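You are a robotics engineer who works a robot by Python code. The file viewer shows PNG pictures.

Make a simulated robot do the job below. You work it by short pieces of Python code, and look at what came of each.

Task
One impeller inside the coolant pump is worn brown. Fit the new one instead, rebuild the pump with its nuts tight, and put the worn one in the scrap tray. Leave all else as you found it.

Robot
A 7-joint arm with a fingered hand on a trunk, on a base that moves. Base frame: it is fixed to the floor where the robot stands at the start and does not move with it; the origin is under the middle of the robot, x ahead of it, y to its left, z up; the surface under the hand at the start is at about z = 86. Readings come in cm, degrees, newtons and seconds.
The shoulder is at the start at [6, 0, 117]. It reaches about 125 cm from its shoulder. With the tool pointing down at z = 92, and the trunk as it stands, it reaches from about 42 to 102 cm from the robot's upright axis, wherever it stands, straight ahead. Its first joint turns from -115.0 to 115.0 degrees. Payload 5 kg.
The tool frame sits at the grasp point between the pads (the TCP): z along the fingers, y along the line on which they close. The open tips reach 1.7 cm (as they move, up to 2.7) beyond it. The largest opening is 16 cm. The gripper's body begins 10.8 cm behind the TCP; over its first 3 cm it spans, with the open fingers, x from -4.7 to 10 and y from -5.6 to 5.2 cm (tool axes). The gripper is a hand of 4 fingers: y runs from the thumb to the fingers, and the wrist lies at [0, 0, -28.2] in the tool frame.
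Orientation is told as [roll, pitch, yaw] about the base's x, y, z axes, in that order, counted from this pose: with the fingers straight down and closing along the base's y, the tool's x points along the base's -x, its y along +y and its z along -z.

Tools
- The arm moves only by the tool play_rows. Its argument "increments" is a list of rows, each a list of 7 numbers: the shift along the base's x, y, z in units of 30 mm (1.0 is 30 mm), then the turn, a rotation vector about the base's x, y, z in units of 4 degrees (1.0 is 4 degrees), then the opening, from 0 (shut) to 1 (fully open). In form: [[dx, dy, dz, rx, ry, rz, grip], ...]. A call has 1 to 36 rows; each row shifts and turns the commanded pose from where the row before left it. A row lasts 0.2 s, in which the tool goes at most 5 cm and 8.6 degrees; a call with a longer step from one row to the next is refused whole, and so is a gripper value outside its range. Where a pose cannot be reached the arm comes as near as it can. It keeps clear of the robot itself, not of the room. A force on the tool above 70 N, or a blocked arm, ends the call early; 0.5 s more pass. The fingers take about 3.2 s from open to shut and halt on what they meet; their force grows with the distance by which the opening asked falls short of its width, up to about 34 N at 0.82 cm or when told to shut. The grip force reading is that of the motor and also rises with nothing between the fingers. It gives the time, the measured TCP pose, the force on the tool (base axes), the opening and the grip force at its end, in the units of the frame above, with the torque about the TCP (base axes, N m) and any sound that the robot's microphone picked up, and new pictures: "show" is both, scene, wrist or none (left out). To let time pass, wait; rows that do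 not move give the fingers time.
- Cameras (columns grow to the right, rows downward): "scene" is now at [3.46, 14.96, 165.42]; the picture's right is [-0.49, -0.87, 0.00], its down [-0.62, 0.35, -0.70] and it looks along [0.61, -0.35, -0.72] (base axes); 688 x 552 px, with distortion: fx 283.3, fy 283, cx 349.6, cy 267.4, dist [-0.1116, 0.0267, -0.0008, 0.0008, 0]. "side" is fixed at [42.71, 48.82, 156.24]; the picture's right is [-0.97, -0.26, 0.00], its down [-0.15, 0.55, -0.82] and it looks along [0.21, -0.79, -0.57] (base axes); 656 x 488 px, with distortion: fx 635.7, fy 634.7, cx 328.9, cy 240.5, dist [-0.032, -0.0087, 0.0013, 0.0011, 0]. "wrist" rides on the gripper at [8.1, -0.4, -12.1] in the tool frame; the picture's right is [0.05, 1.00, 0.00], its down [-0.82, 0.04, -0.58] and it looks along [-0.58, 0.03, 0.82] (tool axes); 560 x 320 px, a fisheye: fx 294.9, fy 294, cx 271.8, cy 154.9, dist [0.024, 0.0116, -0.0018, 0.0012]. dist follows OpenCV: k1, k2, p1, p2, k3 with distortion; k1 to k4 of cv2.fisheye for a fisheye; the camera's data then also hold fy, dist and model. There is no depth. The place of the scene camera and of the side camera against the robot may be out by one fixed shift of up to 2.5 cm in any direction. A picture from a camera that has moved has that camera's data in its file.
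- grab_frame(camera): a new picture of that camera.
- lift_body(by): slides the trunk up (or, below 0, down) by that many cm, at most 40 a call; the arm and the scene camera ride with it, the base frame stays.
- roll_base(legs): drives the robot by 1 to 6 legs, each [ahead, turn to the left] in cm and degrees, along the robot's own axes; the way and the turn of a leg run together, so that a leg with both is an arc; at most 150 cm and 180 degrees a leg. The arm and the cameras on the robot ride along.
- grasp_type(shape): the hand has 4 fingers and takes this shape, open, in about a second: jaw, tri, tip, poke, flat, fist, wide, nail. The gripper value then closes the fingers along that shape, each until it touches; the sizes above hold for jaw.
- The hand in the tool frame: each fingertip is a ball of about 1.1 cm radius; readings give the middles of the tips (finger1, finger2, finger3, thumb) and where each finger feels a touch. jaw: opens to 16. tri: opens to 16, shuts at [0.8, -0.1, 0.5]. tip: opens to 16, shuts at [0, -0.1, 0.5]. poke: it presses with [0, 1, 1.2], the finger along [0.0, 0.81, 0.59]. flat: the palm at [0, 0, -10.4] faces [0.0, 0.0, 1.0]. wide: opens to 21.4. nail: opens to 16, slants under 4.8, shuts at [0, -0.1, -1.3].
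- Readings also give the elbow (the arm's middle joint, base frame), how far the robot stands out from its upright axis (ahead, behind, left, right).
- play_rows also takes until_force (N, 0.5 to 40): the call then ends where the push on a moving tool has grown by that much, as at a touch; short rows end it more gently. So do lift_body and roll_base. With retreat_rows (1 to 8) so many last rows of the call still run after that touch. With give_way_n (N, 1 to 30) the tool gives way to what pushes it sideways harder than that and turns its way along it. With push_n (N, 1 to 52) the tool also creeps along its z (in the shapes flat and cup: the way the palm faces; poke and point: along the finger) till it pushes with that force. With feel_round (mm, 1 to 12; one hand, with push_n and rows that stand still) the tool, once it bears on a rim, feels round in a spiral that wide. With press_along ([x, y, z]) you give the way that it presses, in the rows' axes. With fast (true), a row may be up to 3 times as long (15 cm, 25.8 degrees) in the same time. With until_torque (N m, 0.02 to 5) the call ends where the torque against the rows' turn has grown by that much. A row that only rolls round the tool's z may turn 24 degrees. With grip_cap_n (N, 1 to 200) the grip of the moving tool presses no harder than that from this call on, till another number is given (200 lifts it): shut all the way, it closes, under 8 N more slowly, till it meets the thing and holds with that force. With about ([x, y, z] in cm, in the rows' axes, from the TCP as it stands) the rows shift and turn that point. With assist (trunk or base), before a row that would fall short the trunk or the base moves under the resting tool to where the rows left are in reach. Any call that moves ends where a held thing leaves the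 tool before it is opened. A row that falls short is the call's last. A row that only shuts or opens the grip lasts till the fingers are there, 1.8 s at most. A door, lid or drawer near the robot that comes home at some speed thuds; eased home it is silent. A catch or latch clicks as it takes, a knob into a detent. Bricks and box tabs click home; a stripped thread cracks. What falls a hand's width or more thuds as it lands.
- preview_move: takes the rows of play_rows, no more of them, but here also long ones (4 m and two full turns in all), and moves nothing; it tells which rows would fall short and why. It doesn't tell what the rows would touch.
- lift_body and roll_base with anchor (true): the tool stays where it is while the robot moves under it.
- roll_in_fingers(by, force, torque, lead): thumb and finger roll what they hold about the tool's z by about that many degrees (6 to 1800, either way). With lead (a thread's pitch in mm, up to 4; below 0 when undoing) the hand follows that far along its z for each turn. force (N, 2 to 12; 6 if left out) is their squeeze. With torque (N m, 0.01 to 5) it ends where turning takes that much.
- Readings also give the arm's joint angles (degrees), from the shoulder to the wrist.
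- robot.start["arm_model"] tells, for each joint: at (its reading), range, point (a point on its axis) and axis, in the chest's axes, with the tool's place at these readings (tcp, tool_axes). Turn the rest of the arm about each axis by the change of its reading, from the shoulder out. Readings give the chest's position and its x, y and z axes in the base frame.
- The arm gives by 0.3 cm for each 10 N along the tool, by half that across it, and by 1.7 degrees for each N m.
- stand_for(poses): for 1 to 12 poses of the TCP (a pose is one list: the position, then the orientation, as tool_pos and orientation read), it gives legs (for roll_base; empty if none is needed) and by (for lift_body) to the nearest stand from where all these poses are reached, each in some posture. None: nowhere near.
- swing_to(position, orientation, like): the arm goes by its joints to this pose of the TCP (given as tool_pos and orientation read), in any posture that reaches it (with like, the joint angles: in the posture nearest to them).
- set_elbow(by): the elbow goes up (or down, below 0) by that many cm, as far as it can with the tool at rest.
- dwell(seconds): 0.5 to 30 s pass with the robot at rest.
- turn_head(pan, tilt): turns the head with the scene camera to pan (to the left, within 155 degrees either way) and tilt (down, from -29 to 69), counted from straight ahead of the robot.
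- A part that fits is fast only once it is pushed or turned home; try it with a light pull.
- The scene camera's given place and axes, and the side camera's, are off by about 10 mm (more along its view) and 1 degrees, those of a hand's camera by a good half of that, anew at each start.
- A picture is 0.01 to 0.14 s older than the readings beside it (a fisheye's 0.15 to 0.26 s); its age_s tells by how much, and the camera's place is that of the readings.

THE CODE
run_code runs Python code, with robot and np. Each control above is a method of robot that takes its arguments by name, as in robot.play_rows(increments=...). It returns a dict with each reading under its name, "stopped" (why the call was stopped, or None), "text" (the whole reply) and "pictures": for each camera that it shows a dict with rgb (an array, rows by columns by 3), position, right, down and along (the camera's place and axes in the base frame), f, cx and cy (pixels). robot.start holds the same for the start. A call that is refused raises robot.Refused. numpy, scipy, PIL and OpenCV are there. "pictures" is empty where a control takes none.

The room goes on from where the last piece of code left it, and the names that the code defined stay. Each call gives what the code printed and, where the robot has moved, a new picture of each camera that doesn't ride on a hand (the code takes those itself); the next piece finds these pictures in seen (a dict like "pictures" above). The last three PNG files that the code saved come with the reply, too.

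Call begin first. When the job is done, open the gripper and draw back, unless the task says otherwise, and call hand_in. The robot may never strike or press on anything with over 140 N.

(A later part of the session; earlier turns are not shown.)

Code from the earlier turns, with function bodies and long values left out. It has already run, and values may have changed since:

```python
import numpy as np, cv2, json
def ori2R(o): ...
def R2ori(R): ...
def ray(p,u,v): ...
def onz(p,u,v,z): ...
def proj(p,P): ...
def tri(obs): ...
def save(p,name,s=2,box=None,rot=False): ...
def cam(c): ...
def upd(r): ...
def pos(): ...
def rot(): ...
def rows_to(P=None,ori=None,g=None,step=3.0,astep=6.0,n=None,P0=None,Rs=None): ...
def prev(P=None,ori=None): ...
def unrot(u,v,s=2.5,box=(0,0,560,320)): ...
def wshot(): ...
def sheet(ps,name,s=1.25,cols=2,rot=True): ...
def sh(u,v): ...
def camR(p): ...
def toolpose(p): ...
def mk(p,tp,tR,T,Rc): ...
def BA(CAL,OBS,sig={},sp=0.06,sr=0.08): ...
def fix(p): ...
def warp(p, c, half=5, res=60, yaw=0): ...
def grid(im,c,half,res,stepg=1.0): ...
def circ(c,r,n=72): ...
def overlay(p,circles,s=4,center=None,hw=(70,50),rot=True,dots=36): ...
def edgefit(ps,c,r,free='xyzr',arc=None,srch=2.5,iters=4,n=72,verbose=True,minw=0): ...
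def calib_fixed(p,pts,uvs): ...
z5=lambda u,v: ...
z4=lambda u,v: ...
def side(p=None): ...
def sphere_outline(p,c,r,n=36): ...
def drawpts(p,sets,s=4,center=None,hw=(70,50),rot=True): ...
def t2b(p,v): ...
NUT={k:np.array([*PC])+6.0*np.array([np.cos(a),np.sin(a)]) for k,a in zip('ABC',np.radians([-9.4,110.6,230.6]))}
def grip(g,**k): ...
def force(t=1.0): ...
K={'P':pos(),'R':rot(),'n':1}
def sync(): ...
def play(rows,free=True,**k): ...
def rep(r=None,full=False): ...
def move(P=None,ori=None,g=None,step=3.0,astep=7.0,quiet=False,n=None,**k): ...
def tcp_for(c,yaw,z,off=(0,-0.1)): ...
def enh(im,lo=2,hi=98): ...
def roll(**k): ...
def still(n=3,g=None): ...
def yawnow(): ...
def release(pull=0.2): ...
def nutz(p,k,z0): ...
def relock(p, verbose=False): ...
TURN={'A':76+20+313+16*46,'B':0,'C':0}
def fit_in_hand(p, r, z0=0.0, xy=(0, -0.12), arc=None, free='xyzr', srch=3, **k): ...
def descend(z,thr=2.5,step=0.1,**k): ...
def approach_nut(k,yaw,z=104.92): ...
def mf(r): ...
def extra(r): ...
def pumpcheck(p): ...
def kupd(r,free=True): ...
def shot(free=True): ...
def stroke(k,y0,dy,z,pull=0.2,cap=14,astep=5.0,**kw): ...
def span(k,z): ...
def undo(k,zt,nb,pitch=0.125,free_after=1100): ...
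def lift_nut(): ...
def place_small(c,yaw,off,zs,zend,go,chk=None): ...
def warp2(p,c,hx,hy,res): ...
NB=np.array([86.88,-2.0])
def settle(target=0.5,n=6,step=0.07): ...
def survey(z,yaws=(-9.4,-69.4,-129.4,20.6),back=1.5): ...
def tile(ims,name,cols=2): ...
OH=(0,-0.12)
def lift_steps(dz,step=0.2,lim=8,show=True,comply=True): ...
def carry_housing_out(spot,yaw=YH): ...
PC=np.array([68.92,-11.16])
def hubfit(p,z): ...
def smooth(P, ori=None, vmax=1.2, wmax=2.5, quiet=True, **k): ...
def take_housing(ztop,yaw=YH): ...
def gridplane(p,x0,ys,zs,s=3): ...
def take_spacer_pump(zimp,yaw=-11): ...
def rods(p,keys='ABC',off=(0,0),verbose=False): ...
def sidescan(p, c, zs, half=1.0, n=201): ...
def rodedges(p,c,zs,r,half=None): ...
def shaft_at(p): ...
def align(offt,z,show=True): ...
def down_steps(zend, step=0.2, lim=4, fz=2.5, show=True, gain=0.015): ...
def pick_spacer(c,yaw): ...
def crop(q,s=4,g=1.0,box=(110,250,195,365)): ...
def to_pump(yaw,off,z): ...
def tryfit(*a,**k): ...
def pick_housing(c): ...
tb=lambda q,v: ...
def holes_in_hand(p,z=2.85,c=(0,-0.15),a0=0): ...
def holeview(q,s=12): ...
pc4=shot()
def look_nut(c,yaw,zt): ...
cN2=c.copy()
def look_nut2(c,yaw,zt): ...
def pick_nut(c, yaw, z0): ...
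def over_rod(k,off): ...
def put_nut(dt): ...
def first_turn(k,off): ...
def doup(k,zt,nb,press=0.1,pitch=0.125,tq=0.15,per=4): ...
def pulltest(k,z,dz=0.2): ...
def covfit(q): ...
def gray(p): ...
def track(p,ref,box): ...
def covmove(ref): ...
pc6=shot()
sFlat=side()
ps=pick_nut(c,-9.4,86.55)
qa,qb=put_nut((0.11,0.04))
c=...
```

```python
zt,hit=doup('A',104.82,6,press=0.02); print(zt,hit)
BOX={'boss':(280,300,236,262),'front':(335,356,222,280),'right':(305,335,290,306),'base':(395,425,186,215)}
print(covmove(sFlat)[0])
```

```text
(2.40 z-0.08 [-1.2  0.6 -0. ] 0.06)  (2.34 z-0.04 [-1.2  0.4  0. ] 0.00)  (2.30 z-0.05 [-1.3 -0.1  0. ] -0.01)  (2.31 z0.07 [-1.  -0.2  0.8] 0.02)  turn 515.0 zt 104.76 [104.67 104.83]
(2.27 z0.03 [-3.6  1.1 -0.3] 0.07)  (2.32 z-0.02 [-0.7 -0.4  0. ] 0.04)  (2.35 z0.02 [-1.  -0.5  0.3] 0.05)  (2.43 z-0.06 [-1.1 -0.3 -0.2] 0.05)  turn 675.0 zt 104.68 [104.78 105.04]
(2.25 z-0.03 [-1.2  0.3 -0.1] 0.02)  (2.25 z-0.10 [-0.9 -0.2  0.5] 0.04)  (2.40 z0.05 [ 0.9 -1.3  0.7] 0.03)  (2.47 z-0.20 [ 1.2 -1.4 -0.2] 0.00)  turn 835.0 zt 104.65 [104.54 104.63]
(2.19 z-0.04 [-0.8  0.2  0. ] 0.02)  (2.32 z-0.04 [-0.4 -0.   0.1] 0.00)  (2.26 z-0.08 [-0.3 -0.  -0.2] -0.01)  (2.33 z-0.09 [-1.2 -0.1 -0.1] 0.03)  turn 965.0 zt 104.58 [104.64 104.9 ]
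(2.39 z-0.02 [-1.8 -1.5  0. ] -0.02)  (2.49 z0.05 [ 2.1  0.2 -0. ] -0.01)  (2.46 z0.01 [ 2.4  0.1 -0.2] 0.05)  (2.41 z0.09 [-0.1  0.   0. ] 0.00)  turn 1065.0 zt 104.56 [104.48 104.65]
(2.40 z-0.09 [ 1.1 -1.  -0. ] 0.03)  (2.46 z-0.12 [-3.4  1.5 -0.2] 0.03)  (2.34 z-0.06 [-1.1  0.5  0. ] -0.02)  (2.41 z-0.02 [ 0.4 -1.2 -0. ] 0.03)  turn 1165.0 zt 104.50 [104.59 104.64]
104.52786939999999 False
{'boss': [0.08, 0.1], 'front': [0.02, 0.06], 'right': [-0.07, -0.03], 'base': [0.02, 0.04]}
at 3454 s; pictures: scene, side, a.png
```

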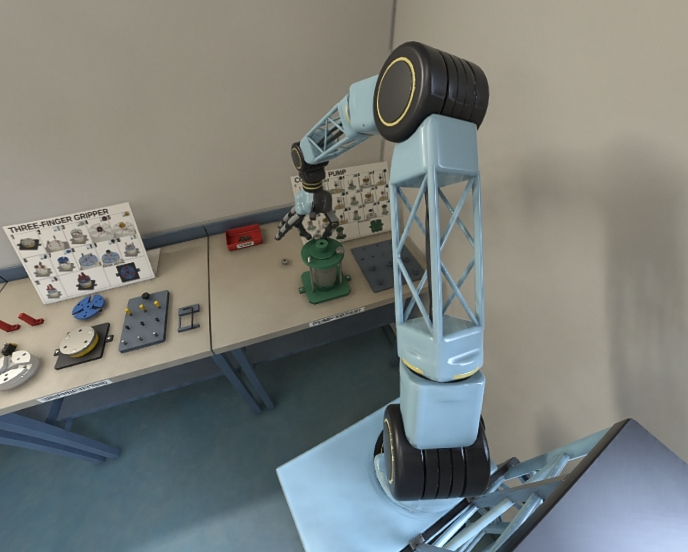

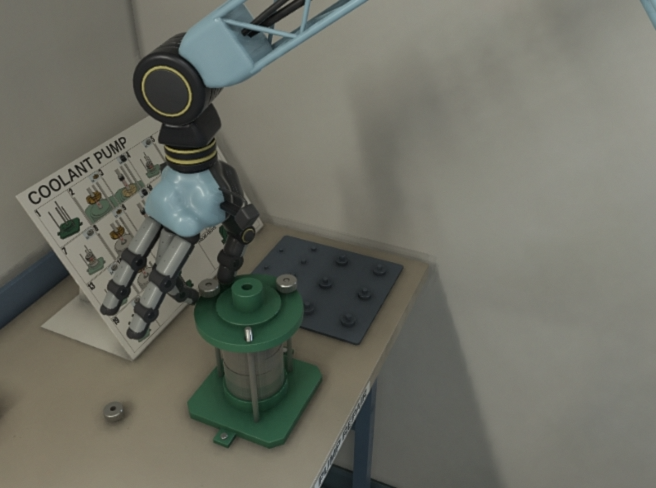

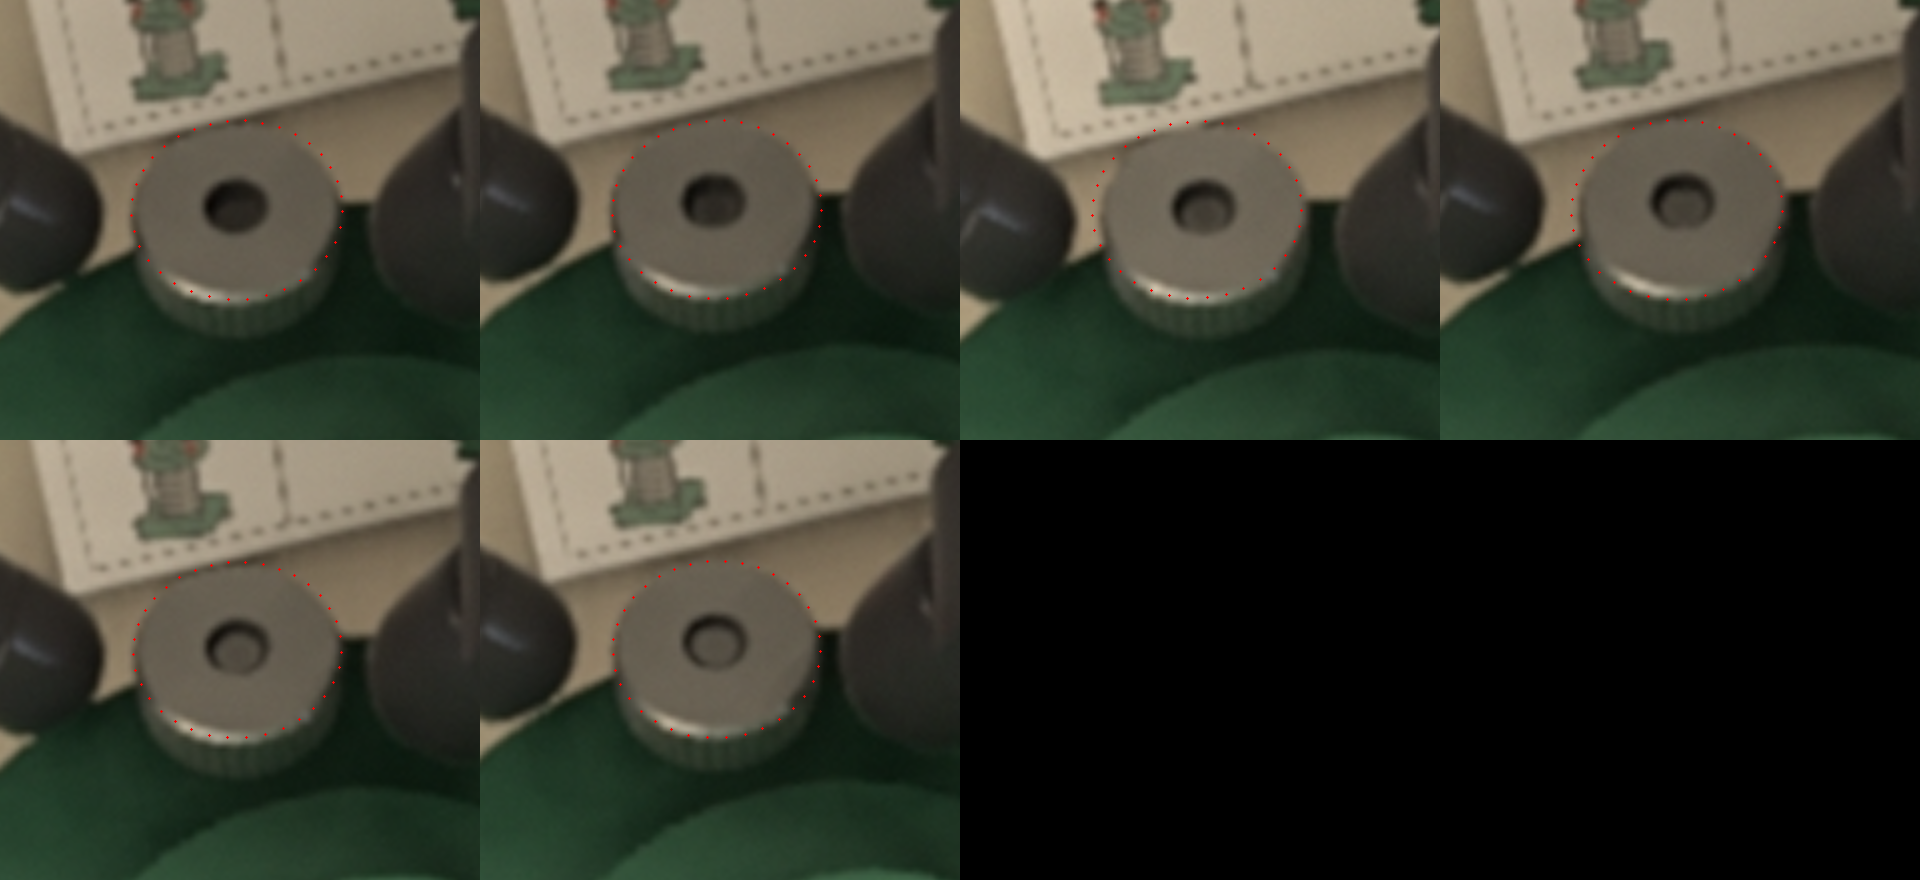

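```python
def mom(n=4):
    return np.mean([upd(robot.dwell(seconds=0.5))['moment'][2] for i in range(n)])
def snug(k,nmax,ref,lim=0.07,z=104.98,cap=14,tq=0.15,px=0.3,astep=5.0,trk=True):
    for i in range(nmax):
        a,b=span(k,z)
        r=stroke(k,b,a-b,z,pull=0.0,cap=cap,until_torque=tq,astep=astep)
        y=r['orientation'][2]; TURN[k]+=b-y
        m=r['moment'][2]; e=extra(r)
        if m>0.6*lim or e: m=0.2*m+0.8*mom()
        g=r['finger_gap']; F=np.round(mf(r),1)
        release(0.0)
        d=covmove(ref)[0] if trk else {}
        print('%.0f'%TURN[k],g,F,'M %.3f'%m,d,e[:70])
        if e or m>lim: return True
        if trk and max(abs(d[x][1]) for x in ('boss','front'))>px: return True
    return False
print(snug('A',18,sFlat))
p=shot(); tile([overlay(p,[],6,[*NUT['A'],104.2],(60,55))],'a.png',1)
```

```text
1190 2.36 [-0.7 -0.3 -0.2] M 0.020 {'boss': [0.09, 0.09], 'front': [0.03, 0.07], 'right': [-0.06, -0.07], 'base': [0.02, 0.02]} 
1215 2.3 [-0.5 -0.6 -0. ] M 0.030 {'boss': [0.07, 0.11], 'front': [0.02, 0.06], 'right': [-0.08, -0.06], 'base': [0.01, 0.02]} 
1240 2.3 [ 1.2 -0.7 -0. ] M 0.020 {'boss': [0.08, 0.11], 'front': [0.02, 0.05], 'right': [-0.06, -0.04], 'base': [0.01, 0.01]} 
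1265 2.28 [-1.9  0.6 -0.1] M 0.000 {'boss': [0.07, 0.09], 'front': [0.03, 0.08], 'right': [-0.09, -0.05], 'base': [0.02, 0.01]} 
1290 2.32 [-1.3  0.6  0.5] M 0.030 {'boss': [0.09, 0.09], 'front': [0.03, 0.05], 'right': [-0.08, -0.05], 'base': [0.0, 0.01]} 
1315 2.03 [-0.  -1.2 -0. ] M 0.020 {'boss': [0.08, 0.11], 'front': [0.02, 0.05], 'right': [-0.06, -0.04], 'base': [0.02, 0.02]} 
1340 2.39 [-0.8  0.4 -0. ] M 0.020 {'boss': [0.08, 0.1], 'front': [0.02, 0.05], 'right': [-0.09, -0.03], 'base': [0.0, 0.02]} 
1365 2.35 [-0.7 -2.8  0.6] M 0.040 {'boss': [0.08, 0.1], 'front': [0.03, 0.04], 'right': [-0.07, -0.04], 'base': [0.01, 0.02]} 
1390 2.36 [ 1.8 -1.1  0.1] M 0.036 {'boss': [0.07, 0.11], 'front': [0.03, 0.05], 'right': [-0.06, -0.04], 'base': [0.0, 0.02]} 
1415 2.34 [-4.1  0.6 -0.1] M 0.046 {'boss': [0.08, 0.1], 'front': [0.02, 0.06], 'right': [-0.07, -0.04], 'base': [0.01, 0.0]} 
1440 2.39 [ 0.1 -0.5  0.1] M 0.030 {'boss': [0.08, 0.1], 'front': [0.02, 0.05], 'right': [-0.06, -0.02], 'base': [-0.0, 0.01]} 
1465 2.27 [-0.7  0.2 -0. ] M -0.010 {'boss': [0.19, 0.08], 'front': [0.02, 0.01], 'right': [-0.13, -0.03], 'base': [-0.0, 0.01]} 
1490 2.31 [-1.2 -0.3 -0.1] M 0.000 {'boss': [0.06, 0.11], 'front': [0.02, 0.05], 'right': [-0.17, -0.06], 'base': [0.02, 0.01]} 
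1515 2.46 [-0.8 -1.3  0.2] M 0.030 {'boss': [-0.11, 0.17], 'front': [0.03, 0.09], 'right': [-0.28, -0.05], 'base': [0.01, 0.0]} 
1541 2.37 [ 2.  -2.2  0.3] M 0.020 {'boss': [-0.33, 0.35], 'front': [0.03, 0.25], 'right': [-0.37, -0.1], 'base': [-0.01, 0.0]} 
True
at 3562 s; pictures: scene, side, a.png
```

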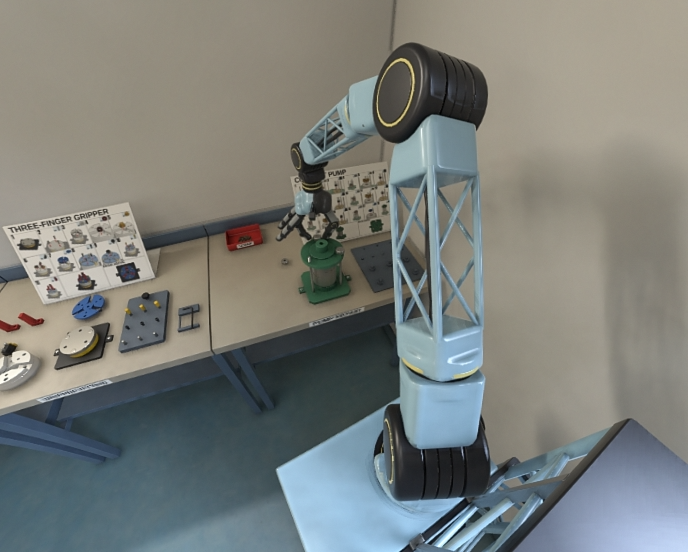

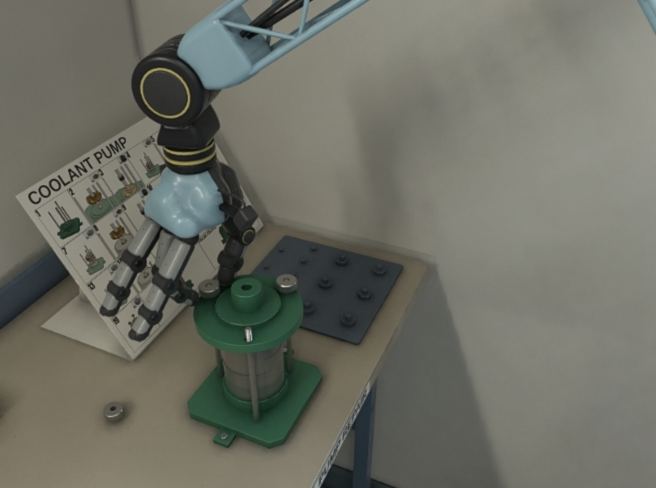

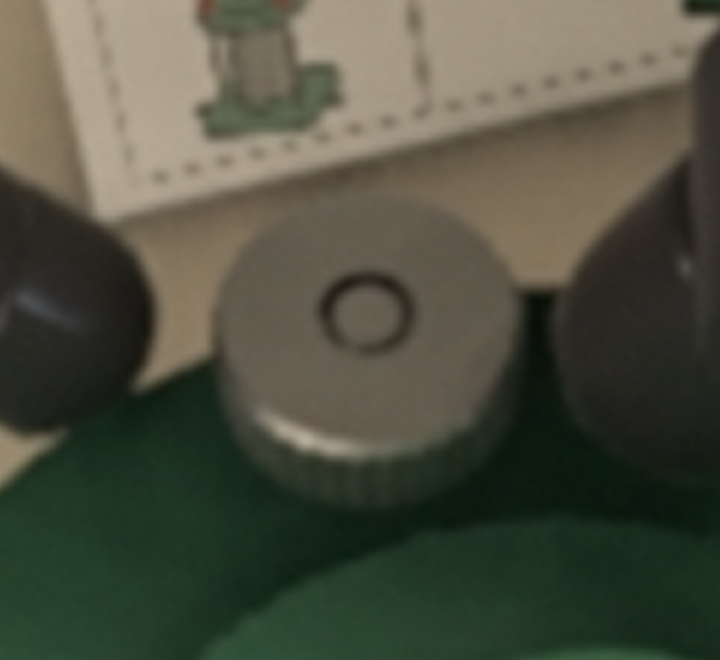

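```python
move(K['P']+[0,0,6.5],None,step=0.8,quiet=True); grip(3.7/16)
smooth(tcp_for(NB,-9.4,111,OH),[0,0,-9.4],vmax=2.0,wmax=4)
c,pb=look_nut2(NB,-9.4,87.65); print(c)
assert np.linalg.norm(c-NB)<0.4
ps=pick_nut(c,-9.4,86.0)
for q in ps: print(tryfit(q,1.375,0.3,(0,-0.1),free='xy',arc=[(130,230)]),tryfit(q,0.38,0.3,(0,-0.1),free='xy'),tryfit(q,1.375,1.5,(0,-0.1),free='xy',arc=[(-60,60)]))
tile([crop(q,3.7,1) for q in ps],'a.png',3)
```

```text
circle [86.917 -2.028 87.65   1.375] med 0.1 n 72
circle [86.958 -2.041 87.65   0.38 ] med 0.45 n 72
circle [86.839 -2.075 87.65   1.375] med 0.11 n 72
circle [86.936 -2.081 87.65   0.38 ] med 0.34 n 72
[86.94657643 -2.06104581]
t 3579.9 pos [87.01, -1.93, 87.84] ori [0.3, 0.0, -8.9] F [0.2, -0.1, 0.2] M [-0.03, -0.01, 0.02] gap 3.73 gf 0.0 ('touch', [None, None, None, [-0.13, -3.53, 1.86]]) stopped in row 10: the force on the tool changed by as much as was asked; the commanded pose now lies on the row's line, as far along as the tool got
  at [87.01, -1.93, 87.84] F [-0.16  0.11  0.78] touch [None, None, None, [-0.16, -3.54, 1.84]]
t 3584.3 pos [86.91, -1.99, 87.99] ori [0.3, 0.1, -8.9] F [-0.6, -0.05, 0.26] M [0.02, -0.01, -0.03] gap 2.36 gf 11.9 ('touch', [None, [-0.01, 1.42, 0.61], None, [-0.1, -1.28, 0.35]]) 
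[[3.07, 9.73, 0.44], [-0.01, 2.23, 0.61], [-2.94, 9.88, 0.29], [-0.03, -2.28, 0.47]]
   [86.93, -1.96, 88.33] [-0.2  -0.07 -0.78] 2.23 [[0.0, 1.42, 0.65], [-0.1, -1.32, 0.41]] 
   [86.9, -2.08, 88.55] [ 0.15 -0.2  -0.73] 2.24 [[-0.02, 1.41, 0.56], [-0.12, -1.35, 0.39]] 
   [86.99, -2.06, 88.7] [ 0.25  0.1  -0.92] 2.24 [[0.05, 1.35, 0.66], [0.02, -1.39, 0.4]] 
t 3591.3 pos [87.0, -1.92, 92.81] ori [0.3, 0.1, -8.9] F [0.2, 0.22, -0.85] M [-0.02, 0.02, 0.0] gap 2.24 gf 12.3 ('touch', [None, [0.0, 1.4, 0.55], None, [-0.06, -1.35, 0.39]]) 
[ 0.03 -0.15  0.3   1.38] [ 0.   -0.12  0.3   0.38] [-0.12 -0.13  1.5   1.38]
[ 0.05 -0.03  0.3   1.38] [0.01 0.03 0.3  0.38] [-0.09  0.    1.5   1.38]
[ 0.09 -0.04  0.3   1.38] [0.01 0.02 0.3  0.38] [-0.06 -0.01  1.5   1.38]
at 3591 s; pictures: scene, side, a.png
```

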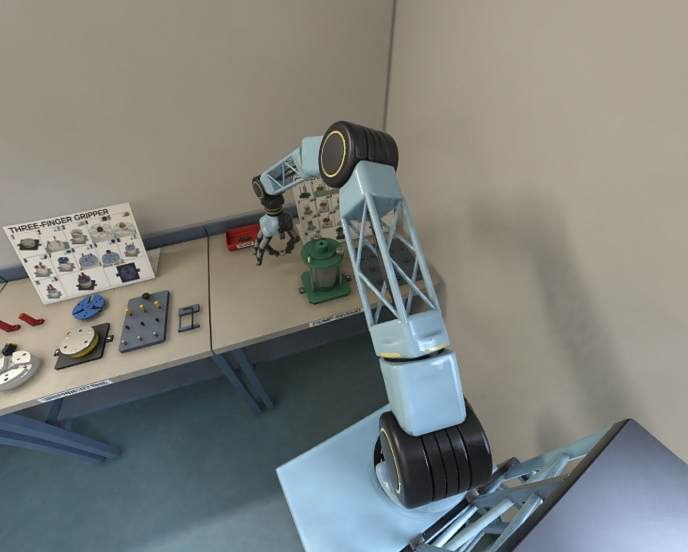

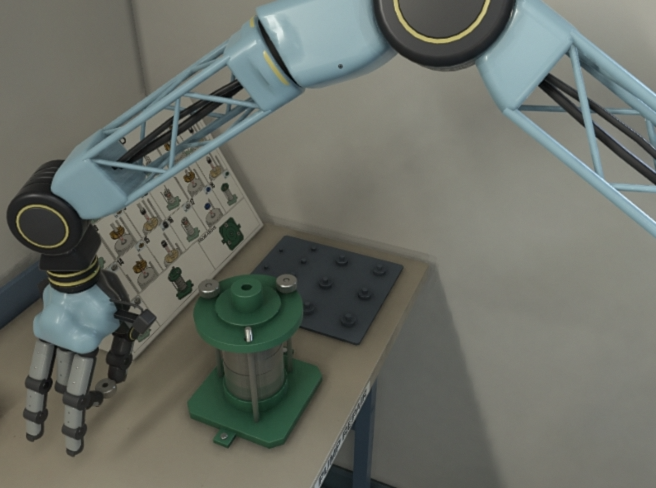

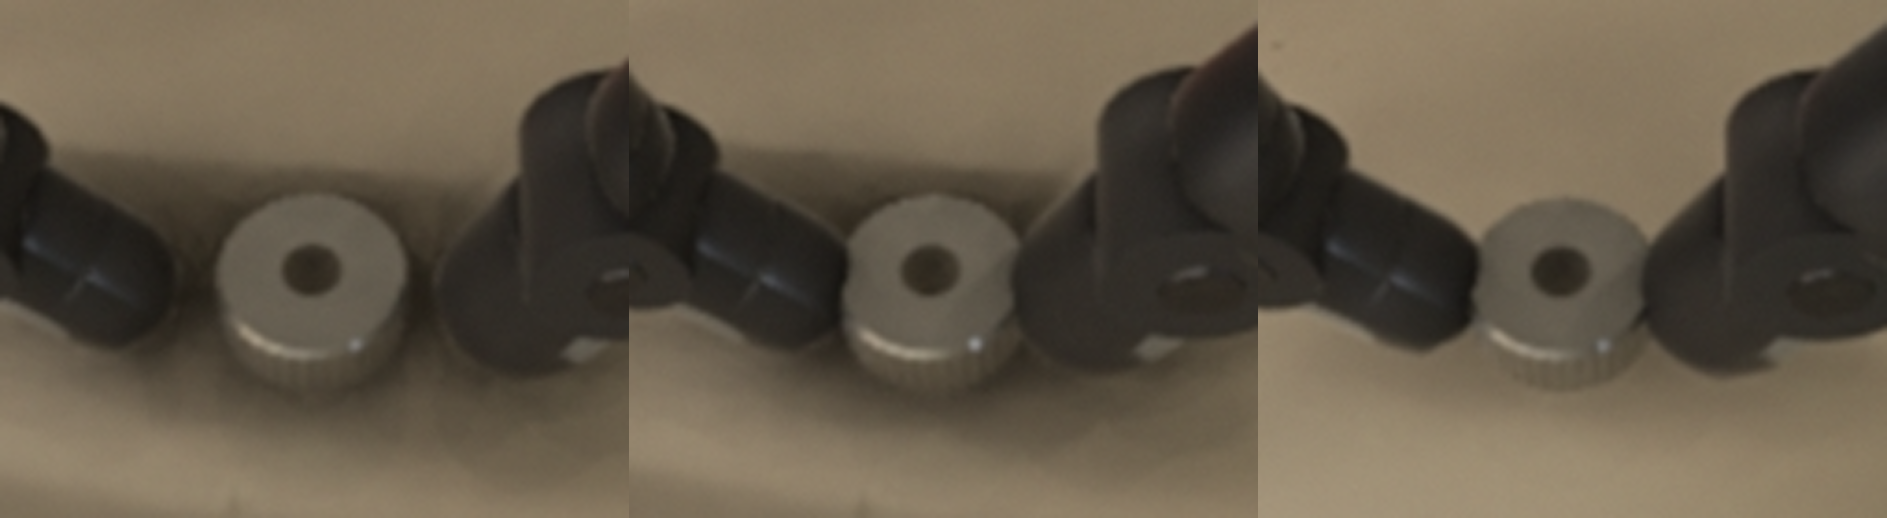

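```python
q,rod_t,fn=over_rod('B',(0.01,0.0)); rep()
```

```text
rod [ 66.67  -5.55 104.47   0.35] in tool [ 0.06 -0.03  5.77] nut [array([ 0.07, -0.01,  0.3 ,  1.38]), array([ 0.02, -0.01,  0.3 ,  0.38]), array([-0.05, -0.01,  1.5 ,  1.38])] K [ 66.78  -5.55 110.25] meas [ 66.74  -5.57 110.24]
rod [ 66.79  -5.51 104.47   0.35] in tool [ 0.06 -0.06  5.25] nut [array([ 0.06, -0.03,  0.3 ,  1.38]), array([ 0.02, -0.01,  0.3 ,  0.38]), array([-0.06, -0.  ,  1.5 ,  1.38])] K [ 66.85  -5.51 109.72] meas [ 66.88  -5.51 109.72]
t 3601.7 pos [66.86, -5.46, 109.74] ori [-0.2, -0.1, -54.4] F [0.13, 0.11, -0.93] M [0.0, 0.0, -0.03] gap 2.24 gf 12.1 ('touch', [None, [-0.05, 1.44, 0.56], None, [-0.11, -1.24, 0.35]])
at 3602 s; pictures: scene, side, a.png
```

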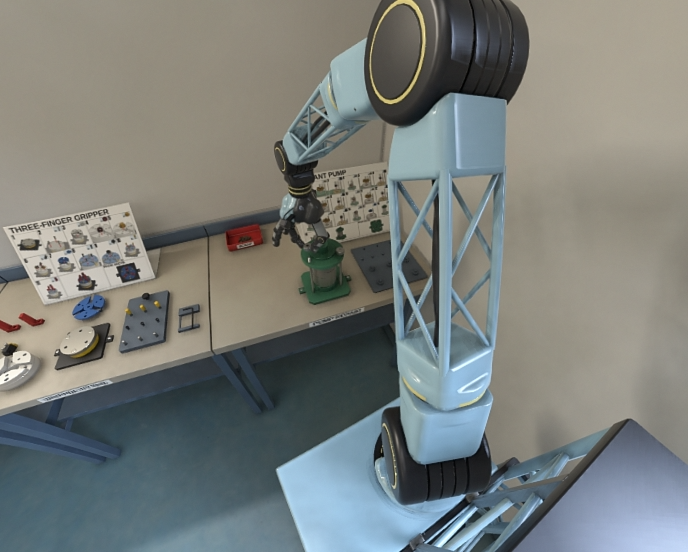

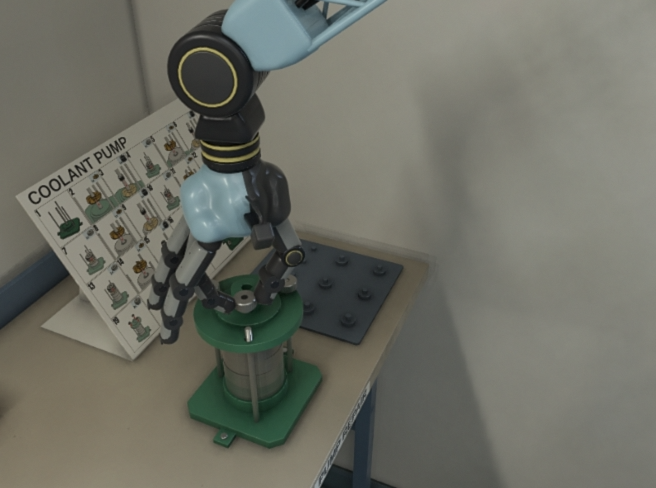

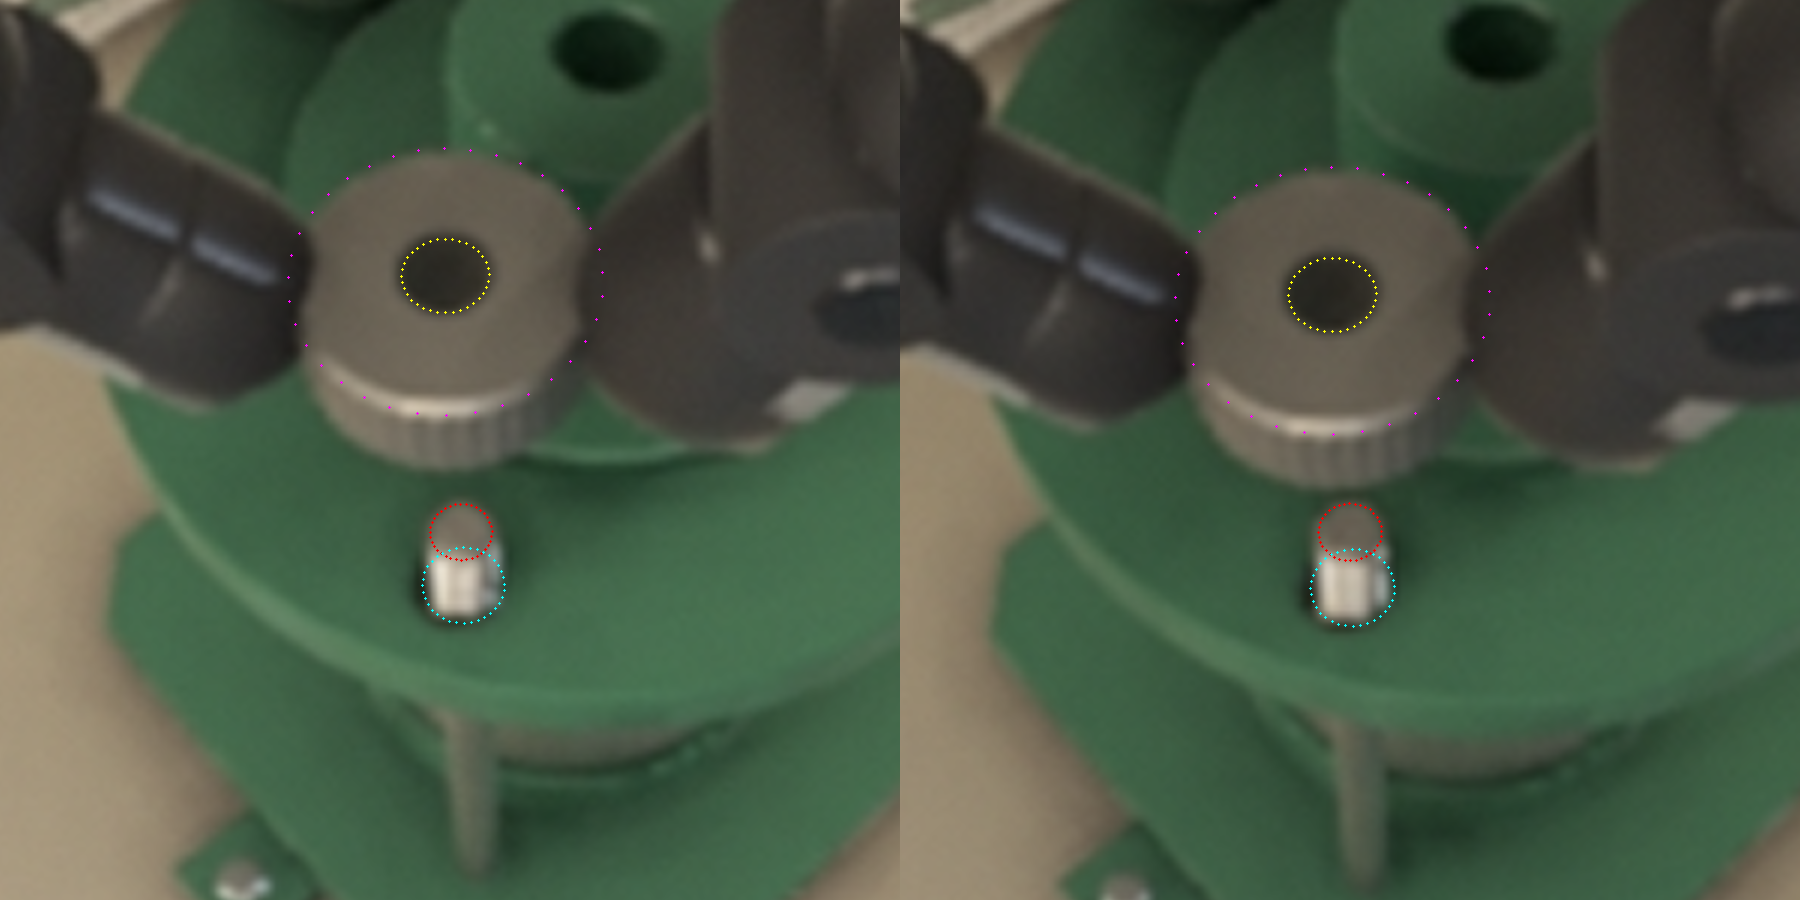

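```python
print(NUT['B']); NUT['B']=np.array([66.77,-5.54])
qa,qb=put_nut((0.05,-0.04))
tile([crop(x,5,1) for x in (qa,qb)],'b.png',2)
if K['P'][2]<105.45:
    c=first_turn('B',(0.01,-0.01)); print(c)
    TURN['B']=35
    zt,hit=doup('B',104.94,2)
    if not hit: pulltest('B',105.15)
```

```text
[66.80895011 -5.54364279]
[ 66.81  -5.6  107.26] [ 66.79  -5.5  107.4 ]
   [66.8, -5.62, 106.7] [-0.57  0.14 -0.84] 2.24 [[0.01, 1.41, 0.68], [-0.13, -1.3, 0.35]] 
   [66.9, -5.46, 106.58] [-0.5  -0.05 -0.64] 2.24 [[-0.01, 1.42, 0.65], [-0.05, -1.28, 0.37]] 
   [66.83, -5.64, 106.48] [-0.06  0.03 -0.65] 2.24 [[-0.06, 1.42, 0.56], [-0.1, -1.33, 0.38]] 
   [66.88, -5.58, 106.37] [-0.02  0.18 -0.66] 2.24 [[-0.03, 1.35, 0.6], [0.0, -1.36, 0.38]] 
   [66.89, -5.43, 106.18] [-0.02  0.52 -0.47] 2.24 [[-0.01, 1.35, 0.62], [-0.11, -1.29, 0.44]] 
   [66.96, -5.49, 106.03] [ 0.53 -0.4  -0.68] 2.24 [[0.03, 1.4, 0.63], [-0.12, -1.25, 0.43]] 
   [66.73, -5.64, 105.84] [-0.3  -0.28 -0.59] 2.24 [[0.08, 1.39, 0.59], [-0.01, -1.27, 0.43]] 
   [66.79, -5.47, 105.67] [-0.46  0.38 -0.65] 2.24 [[-0.05, 1.39, 0.65], [-0.08, -1.33, 0.39]] 
   [66.73, -5.58, 105.58] [-0.06  0.43 -0.67] 2.24 [[-0.03, 1.44, 0.65], [-0.07, -1.36, 0.4]] 
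   [66.76, -5.55, 105.36] [-0.92  2.42 -1.93] 2.24 [[-0.01, 1.38, 0.57], [-0.08, -1.25, 0.36]] 
   [66.78, -5.5, 105.39] [-1.08  0.4   1.68] 2.24 [[0.04, 1.33, 0.58], [-0.09, -1.36, 0.43]] 
t 3619.2 pos [66.78, -5.5, 105.38] ori [-0.2, -0.1, -54.4] F [-0.86, 0.09, 2.12] M [0.02, -0.02, 0.0] gap 2.24 gf 11.9 ('touch', [None, [-0.05, 1.41, 0.58], None, [-0.1, -1.31, 0.42]]) 
t 3622.6 pos [66.79, -5.48, 105.39] ori [0.3, 0.0, -89.5] F [0.38, 0.69, 0.98] M [-0.01, -0.05, 0.02] gap 2.23 gf 12.0 ('touch', [None, [-0.02, 1.35, 0.7], None, [-0.01, -1.36, 0.36]]) 
[66.76304639 -5.45755702]
(2.40 z0.03 [-1.6 -2.2  0.1] 0.04)  (2.47 z0.02 [-1.9 -1.2  0. ] 0.03)  (2.19 z-0.07 [-0.2 -0.6  0.2] 0.02)  (2.27 z-0.05 [-1.1 -0.3 -0. ] 0.02)  turn 195.0 zt 104.88 [104.87 104.85]
(2.33 z0.02 [-2.3 -2.3  1.9] 0.05)  (2.34 z0.01 [ 0.  -2.5  0.1] 0.06)  (2.30 z0.02 [ 1.6 -1.3  0.2] 0.01)  (2.42 z0.07 [-0.6 -0.5  0.8] 0.05)  turn 355.0 zt 104.82 [104.81 104.79]
pull [-0.32, -0.19, 0.05] [-1.12, -0.01, -4.09] 2.4
at 3696 s; pictures: scene, side, b.png, a.png
```

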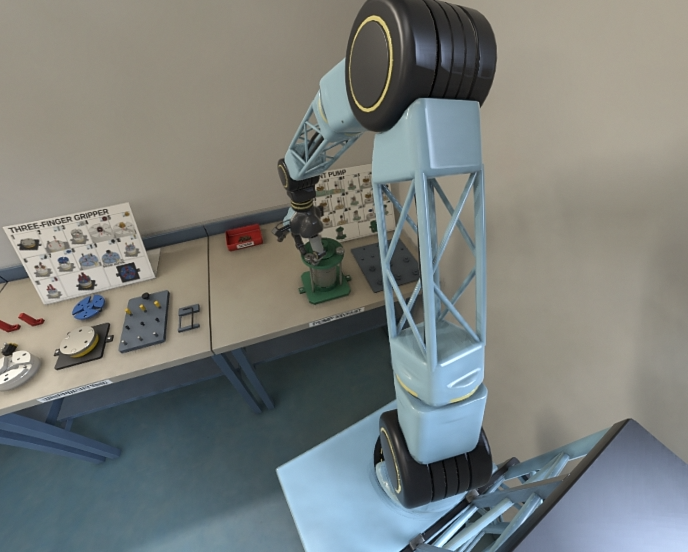

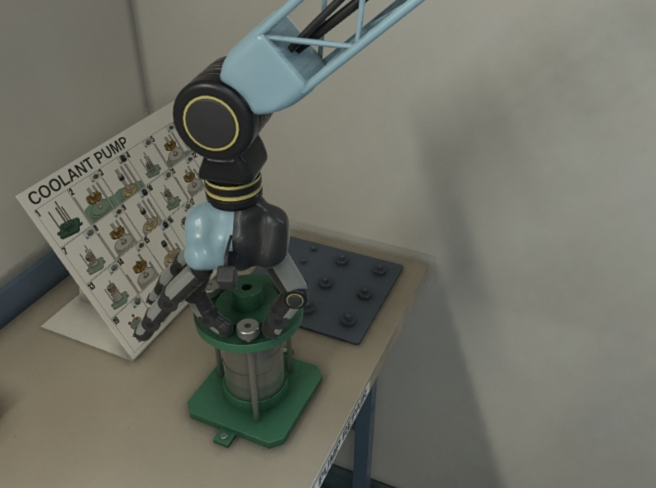

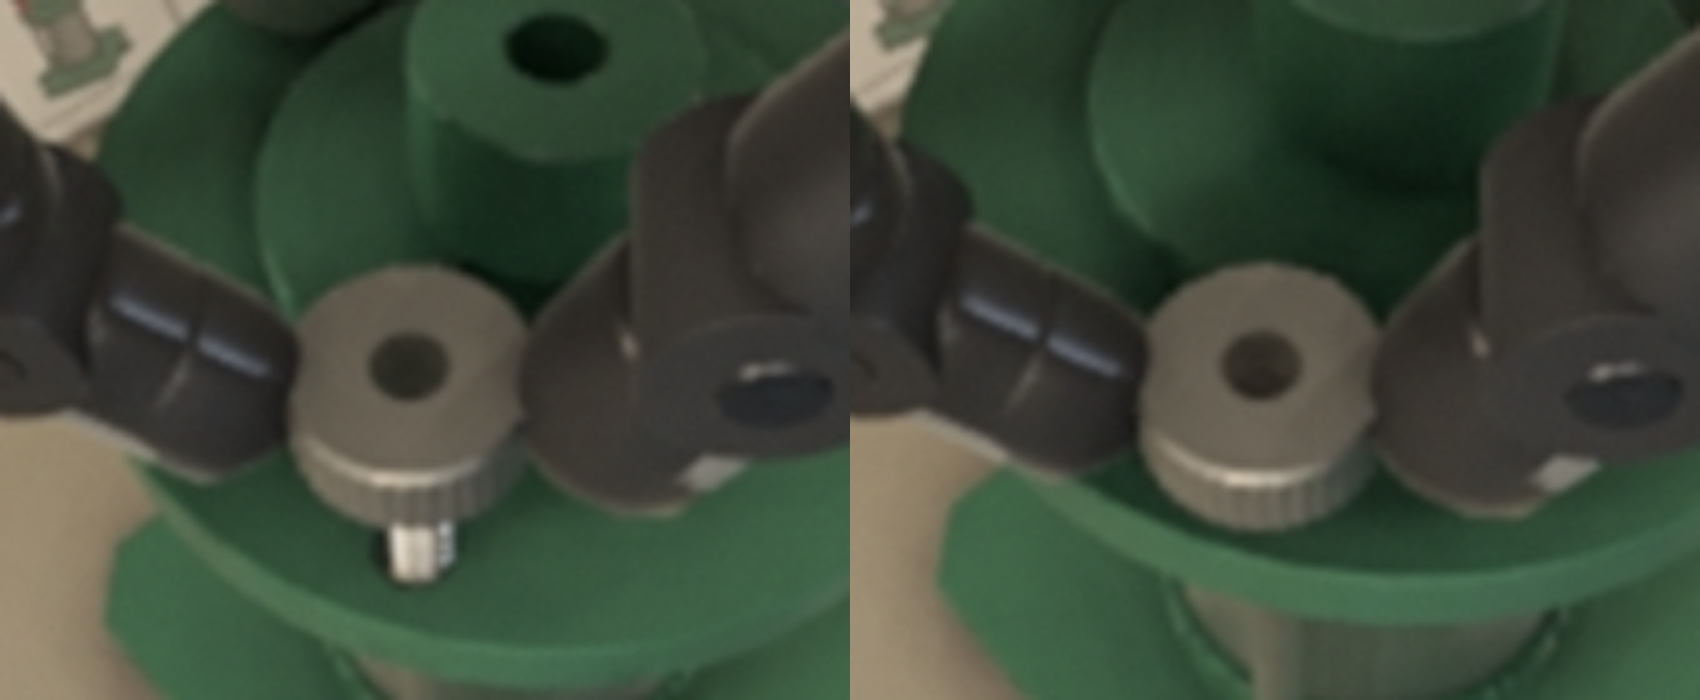

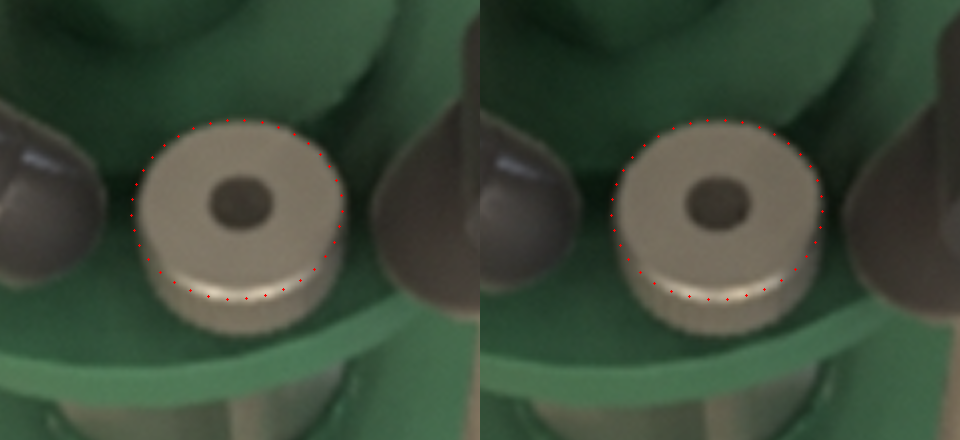

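```python
zt,hit=doup('B',104.82,7,press=0.02); print(zt,hit)
BOX={'boss':(280,298,238,258),'front':(344,356,222,275),'base':(395,425,186,215)}
print(covmove(sFlat)[0])
```

```text
(2.38 z-0.05 [-0.5 -0.7 -0.2] 0.01)  (2.32 z0.03 [-1.4  4.1  0.1] 0.06)  (2.36 z-0.12 [0.7 2.2 0. ] 0.04)  (2.29 z0.02 [-4.   1.5  0.4] 0.06)  turn 515.0 zt 104.76 [104.85 104.81]
(2.22 z-0.02 [0.8 3.3 0.1] 0.01)  (2.34 z0.00 [-0.9  0.3  0. ] 0.04)  (2.47 z0.06 [-0.4  0.1  0.1] 0.04)  (2.62 z-0.07 [-1.9  2.7  0. ] 0.04)  turn 675.0 zt 104.73 [104.6  104.59]
(2.32 z-0.15 [-1.1 -0.4 -0. ] 0.05)  (2.38 z-0.06 [-0.5 -0.5 -0. ] 0.02)  (2.42 z-0.03 [-2.3 -1.8  0.1] 0.04)  (2.27 z-0.06 [-1.4 -0.2 -0.1] 0.05)  turn 835.0 zt 104.64 [104.55 104.53]
(2.18 z-0.03 [-1.1 -0.3 -0. ] 0.05)  (2.32 z-0.08 [-1.3  0.  -0.1] 0.00)  (2.39 z-0.07 [-3.6  1.4 -0.3] 0.04)  (2.35 z-0.07 [-1.1 -0.  -0.2] 0.02)  turn 950.0 zt 104.57 [104.68 104.64]
(2.32 z-0.07 [ 1.2  2.8 -0. ] 0.01)  (2.32 z-0.01 [-0.9  0.1  0.1] 0.03)  (2.35 z-0.09 [-0.6 -0.4  0.2] 0.02)  (2.35 z-0.07 [-1.7  4.1 -0.1] 0.03)  turn 1065.0 zt 104.56 [104.53 104.5 ]
(2.38 z-0.01 [-2.3  1.1 -0.1] 0.01)  (2.29 z0.02 [-2.8  1.2  0.1] 0.01)  (2.27 z-0.09 [-0.8 -0.1 -0. ] 0.06)  (2.32 z-0.06 [-0.1 -0.8  0.1] 0.00)  turn 1165.0 zt 104.52 [104.49 104.46]
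(2.34 z0.00 [-0.7 -0.2 -0. ] 0.03)  (2.41 z0.04 [-1.   1.  -0.1] 0.04)  (2.27 z-0.08 [-0.5  1.5 -0.1] 0.06)  (2.16 z0.06 [-0.7 -0.2  0.3] 0.02)  turn 1265.0 zt 104.48 [104.64 104.58]
104.52513065294441 False
{'boss': [1.76, -0.31], 'front': [-0.02, 0.82], 'base': [-0.03, -0.02]}
at 3916 s; pictures: scene, side, a.png
```

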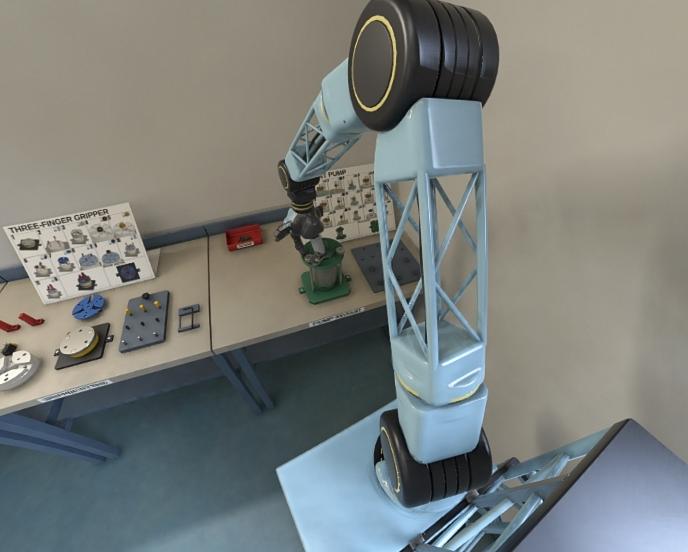

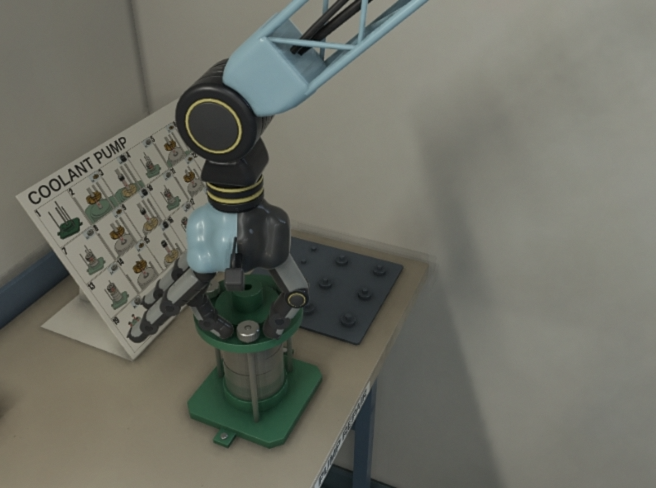

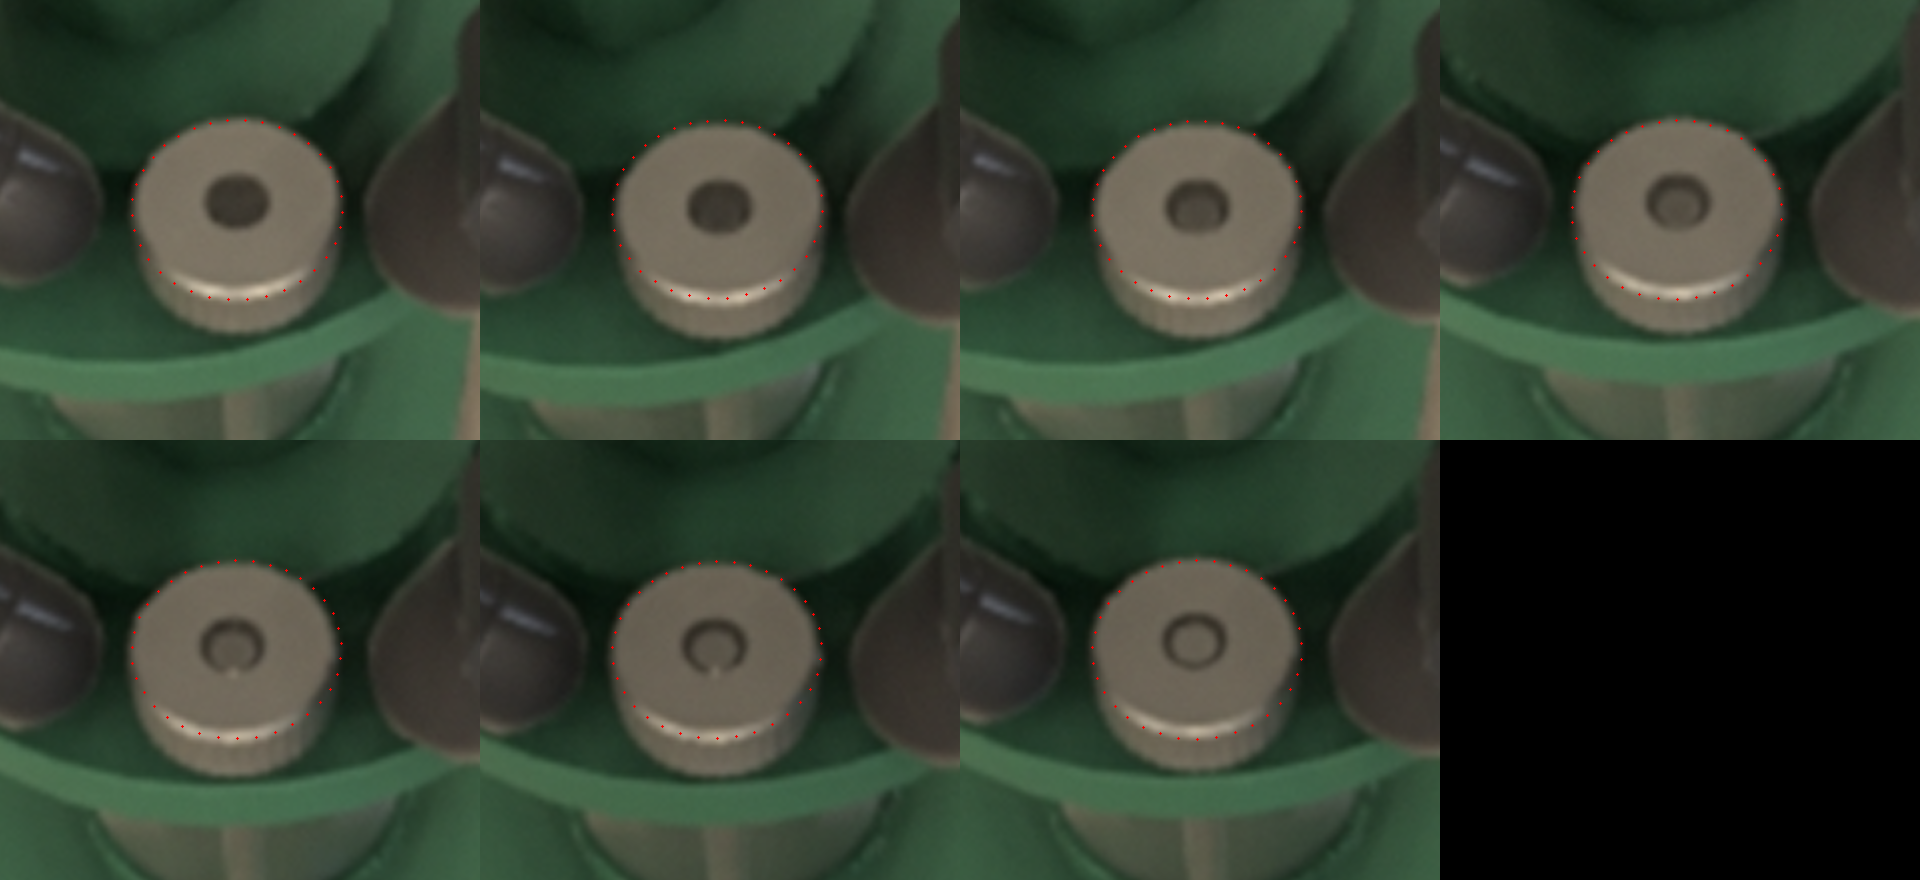

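```python
sB=side()
BOX={'boss':(346,358,228,268),'front':(346,358,228,268),'base':(395,425,186,215)}
print(snug('B',11,sB,px=0.5))
p=shot(); tile([overlay(p,[],6,[*NUT['B'],104.2],(60,55))],'a.png',1)
```

```text
1290 1.96 [-1.6 -1.5  0.1] M 0.030 {'boss': [-0.02, 0.02], 'front': [-0.02, 0.02], 'base': [-0.03, -0.0]} 
1315 2.36 [-1. -0. -0.] M 0.030 {'boss': [-0.05, 0.04], 'front': [-0.05, 0.04], 'base': [-0.02, -0.01]} 
1340 2.4 [ 1.   2.4 -0. ] M 0.010 {'boss': [0.07, 0.04], 'front': [0.07, 0.04], 'base': [-0.03, -0.01]} 
1365 2.4 [-1.5  0.6  0.3] M 0.010 {'boss': [-0.04, 0.05], 'front': [-0.04, 0.05], 'base': [0.01, -0.01]} 
1390 2.34 [-0.6 -0.1 -0. ] M 0.030 {'boss': [-0.03, -0.49], 'front': [-0.03, -0.49], 'base': [-0.01, 0.0]} 
1415 2.22 [-4.6 -0.9  0.1] M 0.010 {'boss': [-0.07, -0.5], 'front': [-0.07, -0.5], 'base': [-0.03, -0.02]} 
1440 2.33 [-0.8 -0.3  0.1] M 0.030 {'boss': [-0.08, -0.45], 'front': [-0.08, -0.45], 'base': [-0.01, 0.01]} 
1465 2.38 [-2.  -0.6 -2.8] M 0.046 {'boss': [0.01, -0.38], 'front': [0.01, -0.38], 'base': [0.01, 0.01]} 
1490 2.38 [-0.6 -0.6  0.3] M -0.010 {'boss': [-0.03, -0.33], 'front': [-0.03, -0.33], 'base': [-0.02, -0.01]} 
1514 2.34 [-0.9  0.4 -0. ] M 0.062 {'boss': [-0.02, -0.32], 'front': [-0.02, -0.32], 'base': [0.01, -0.01]} 
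1540 2.36 [1.2 3.  0. ] M 0.090 {'boss': [-0.08, -0.27], 'front': [-0.08, -0.27], 'base': [-0.01, -0.0]} 
True
at 4002 s; pictures: scene, side, a.png
```

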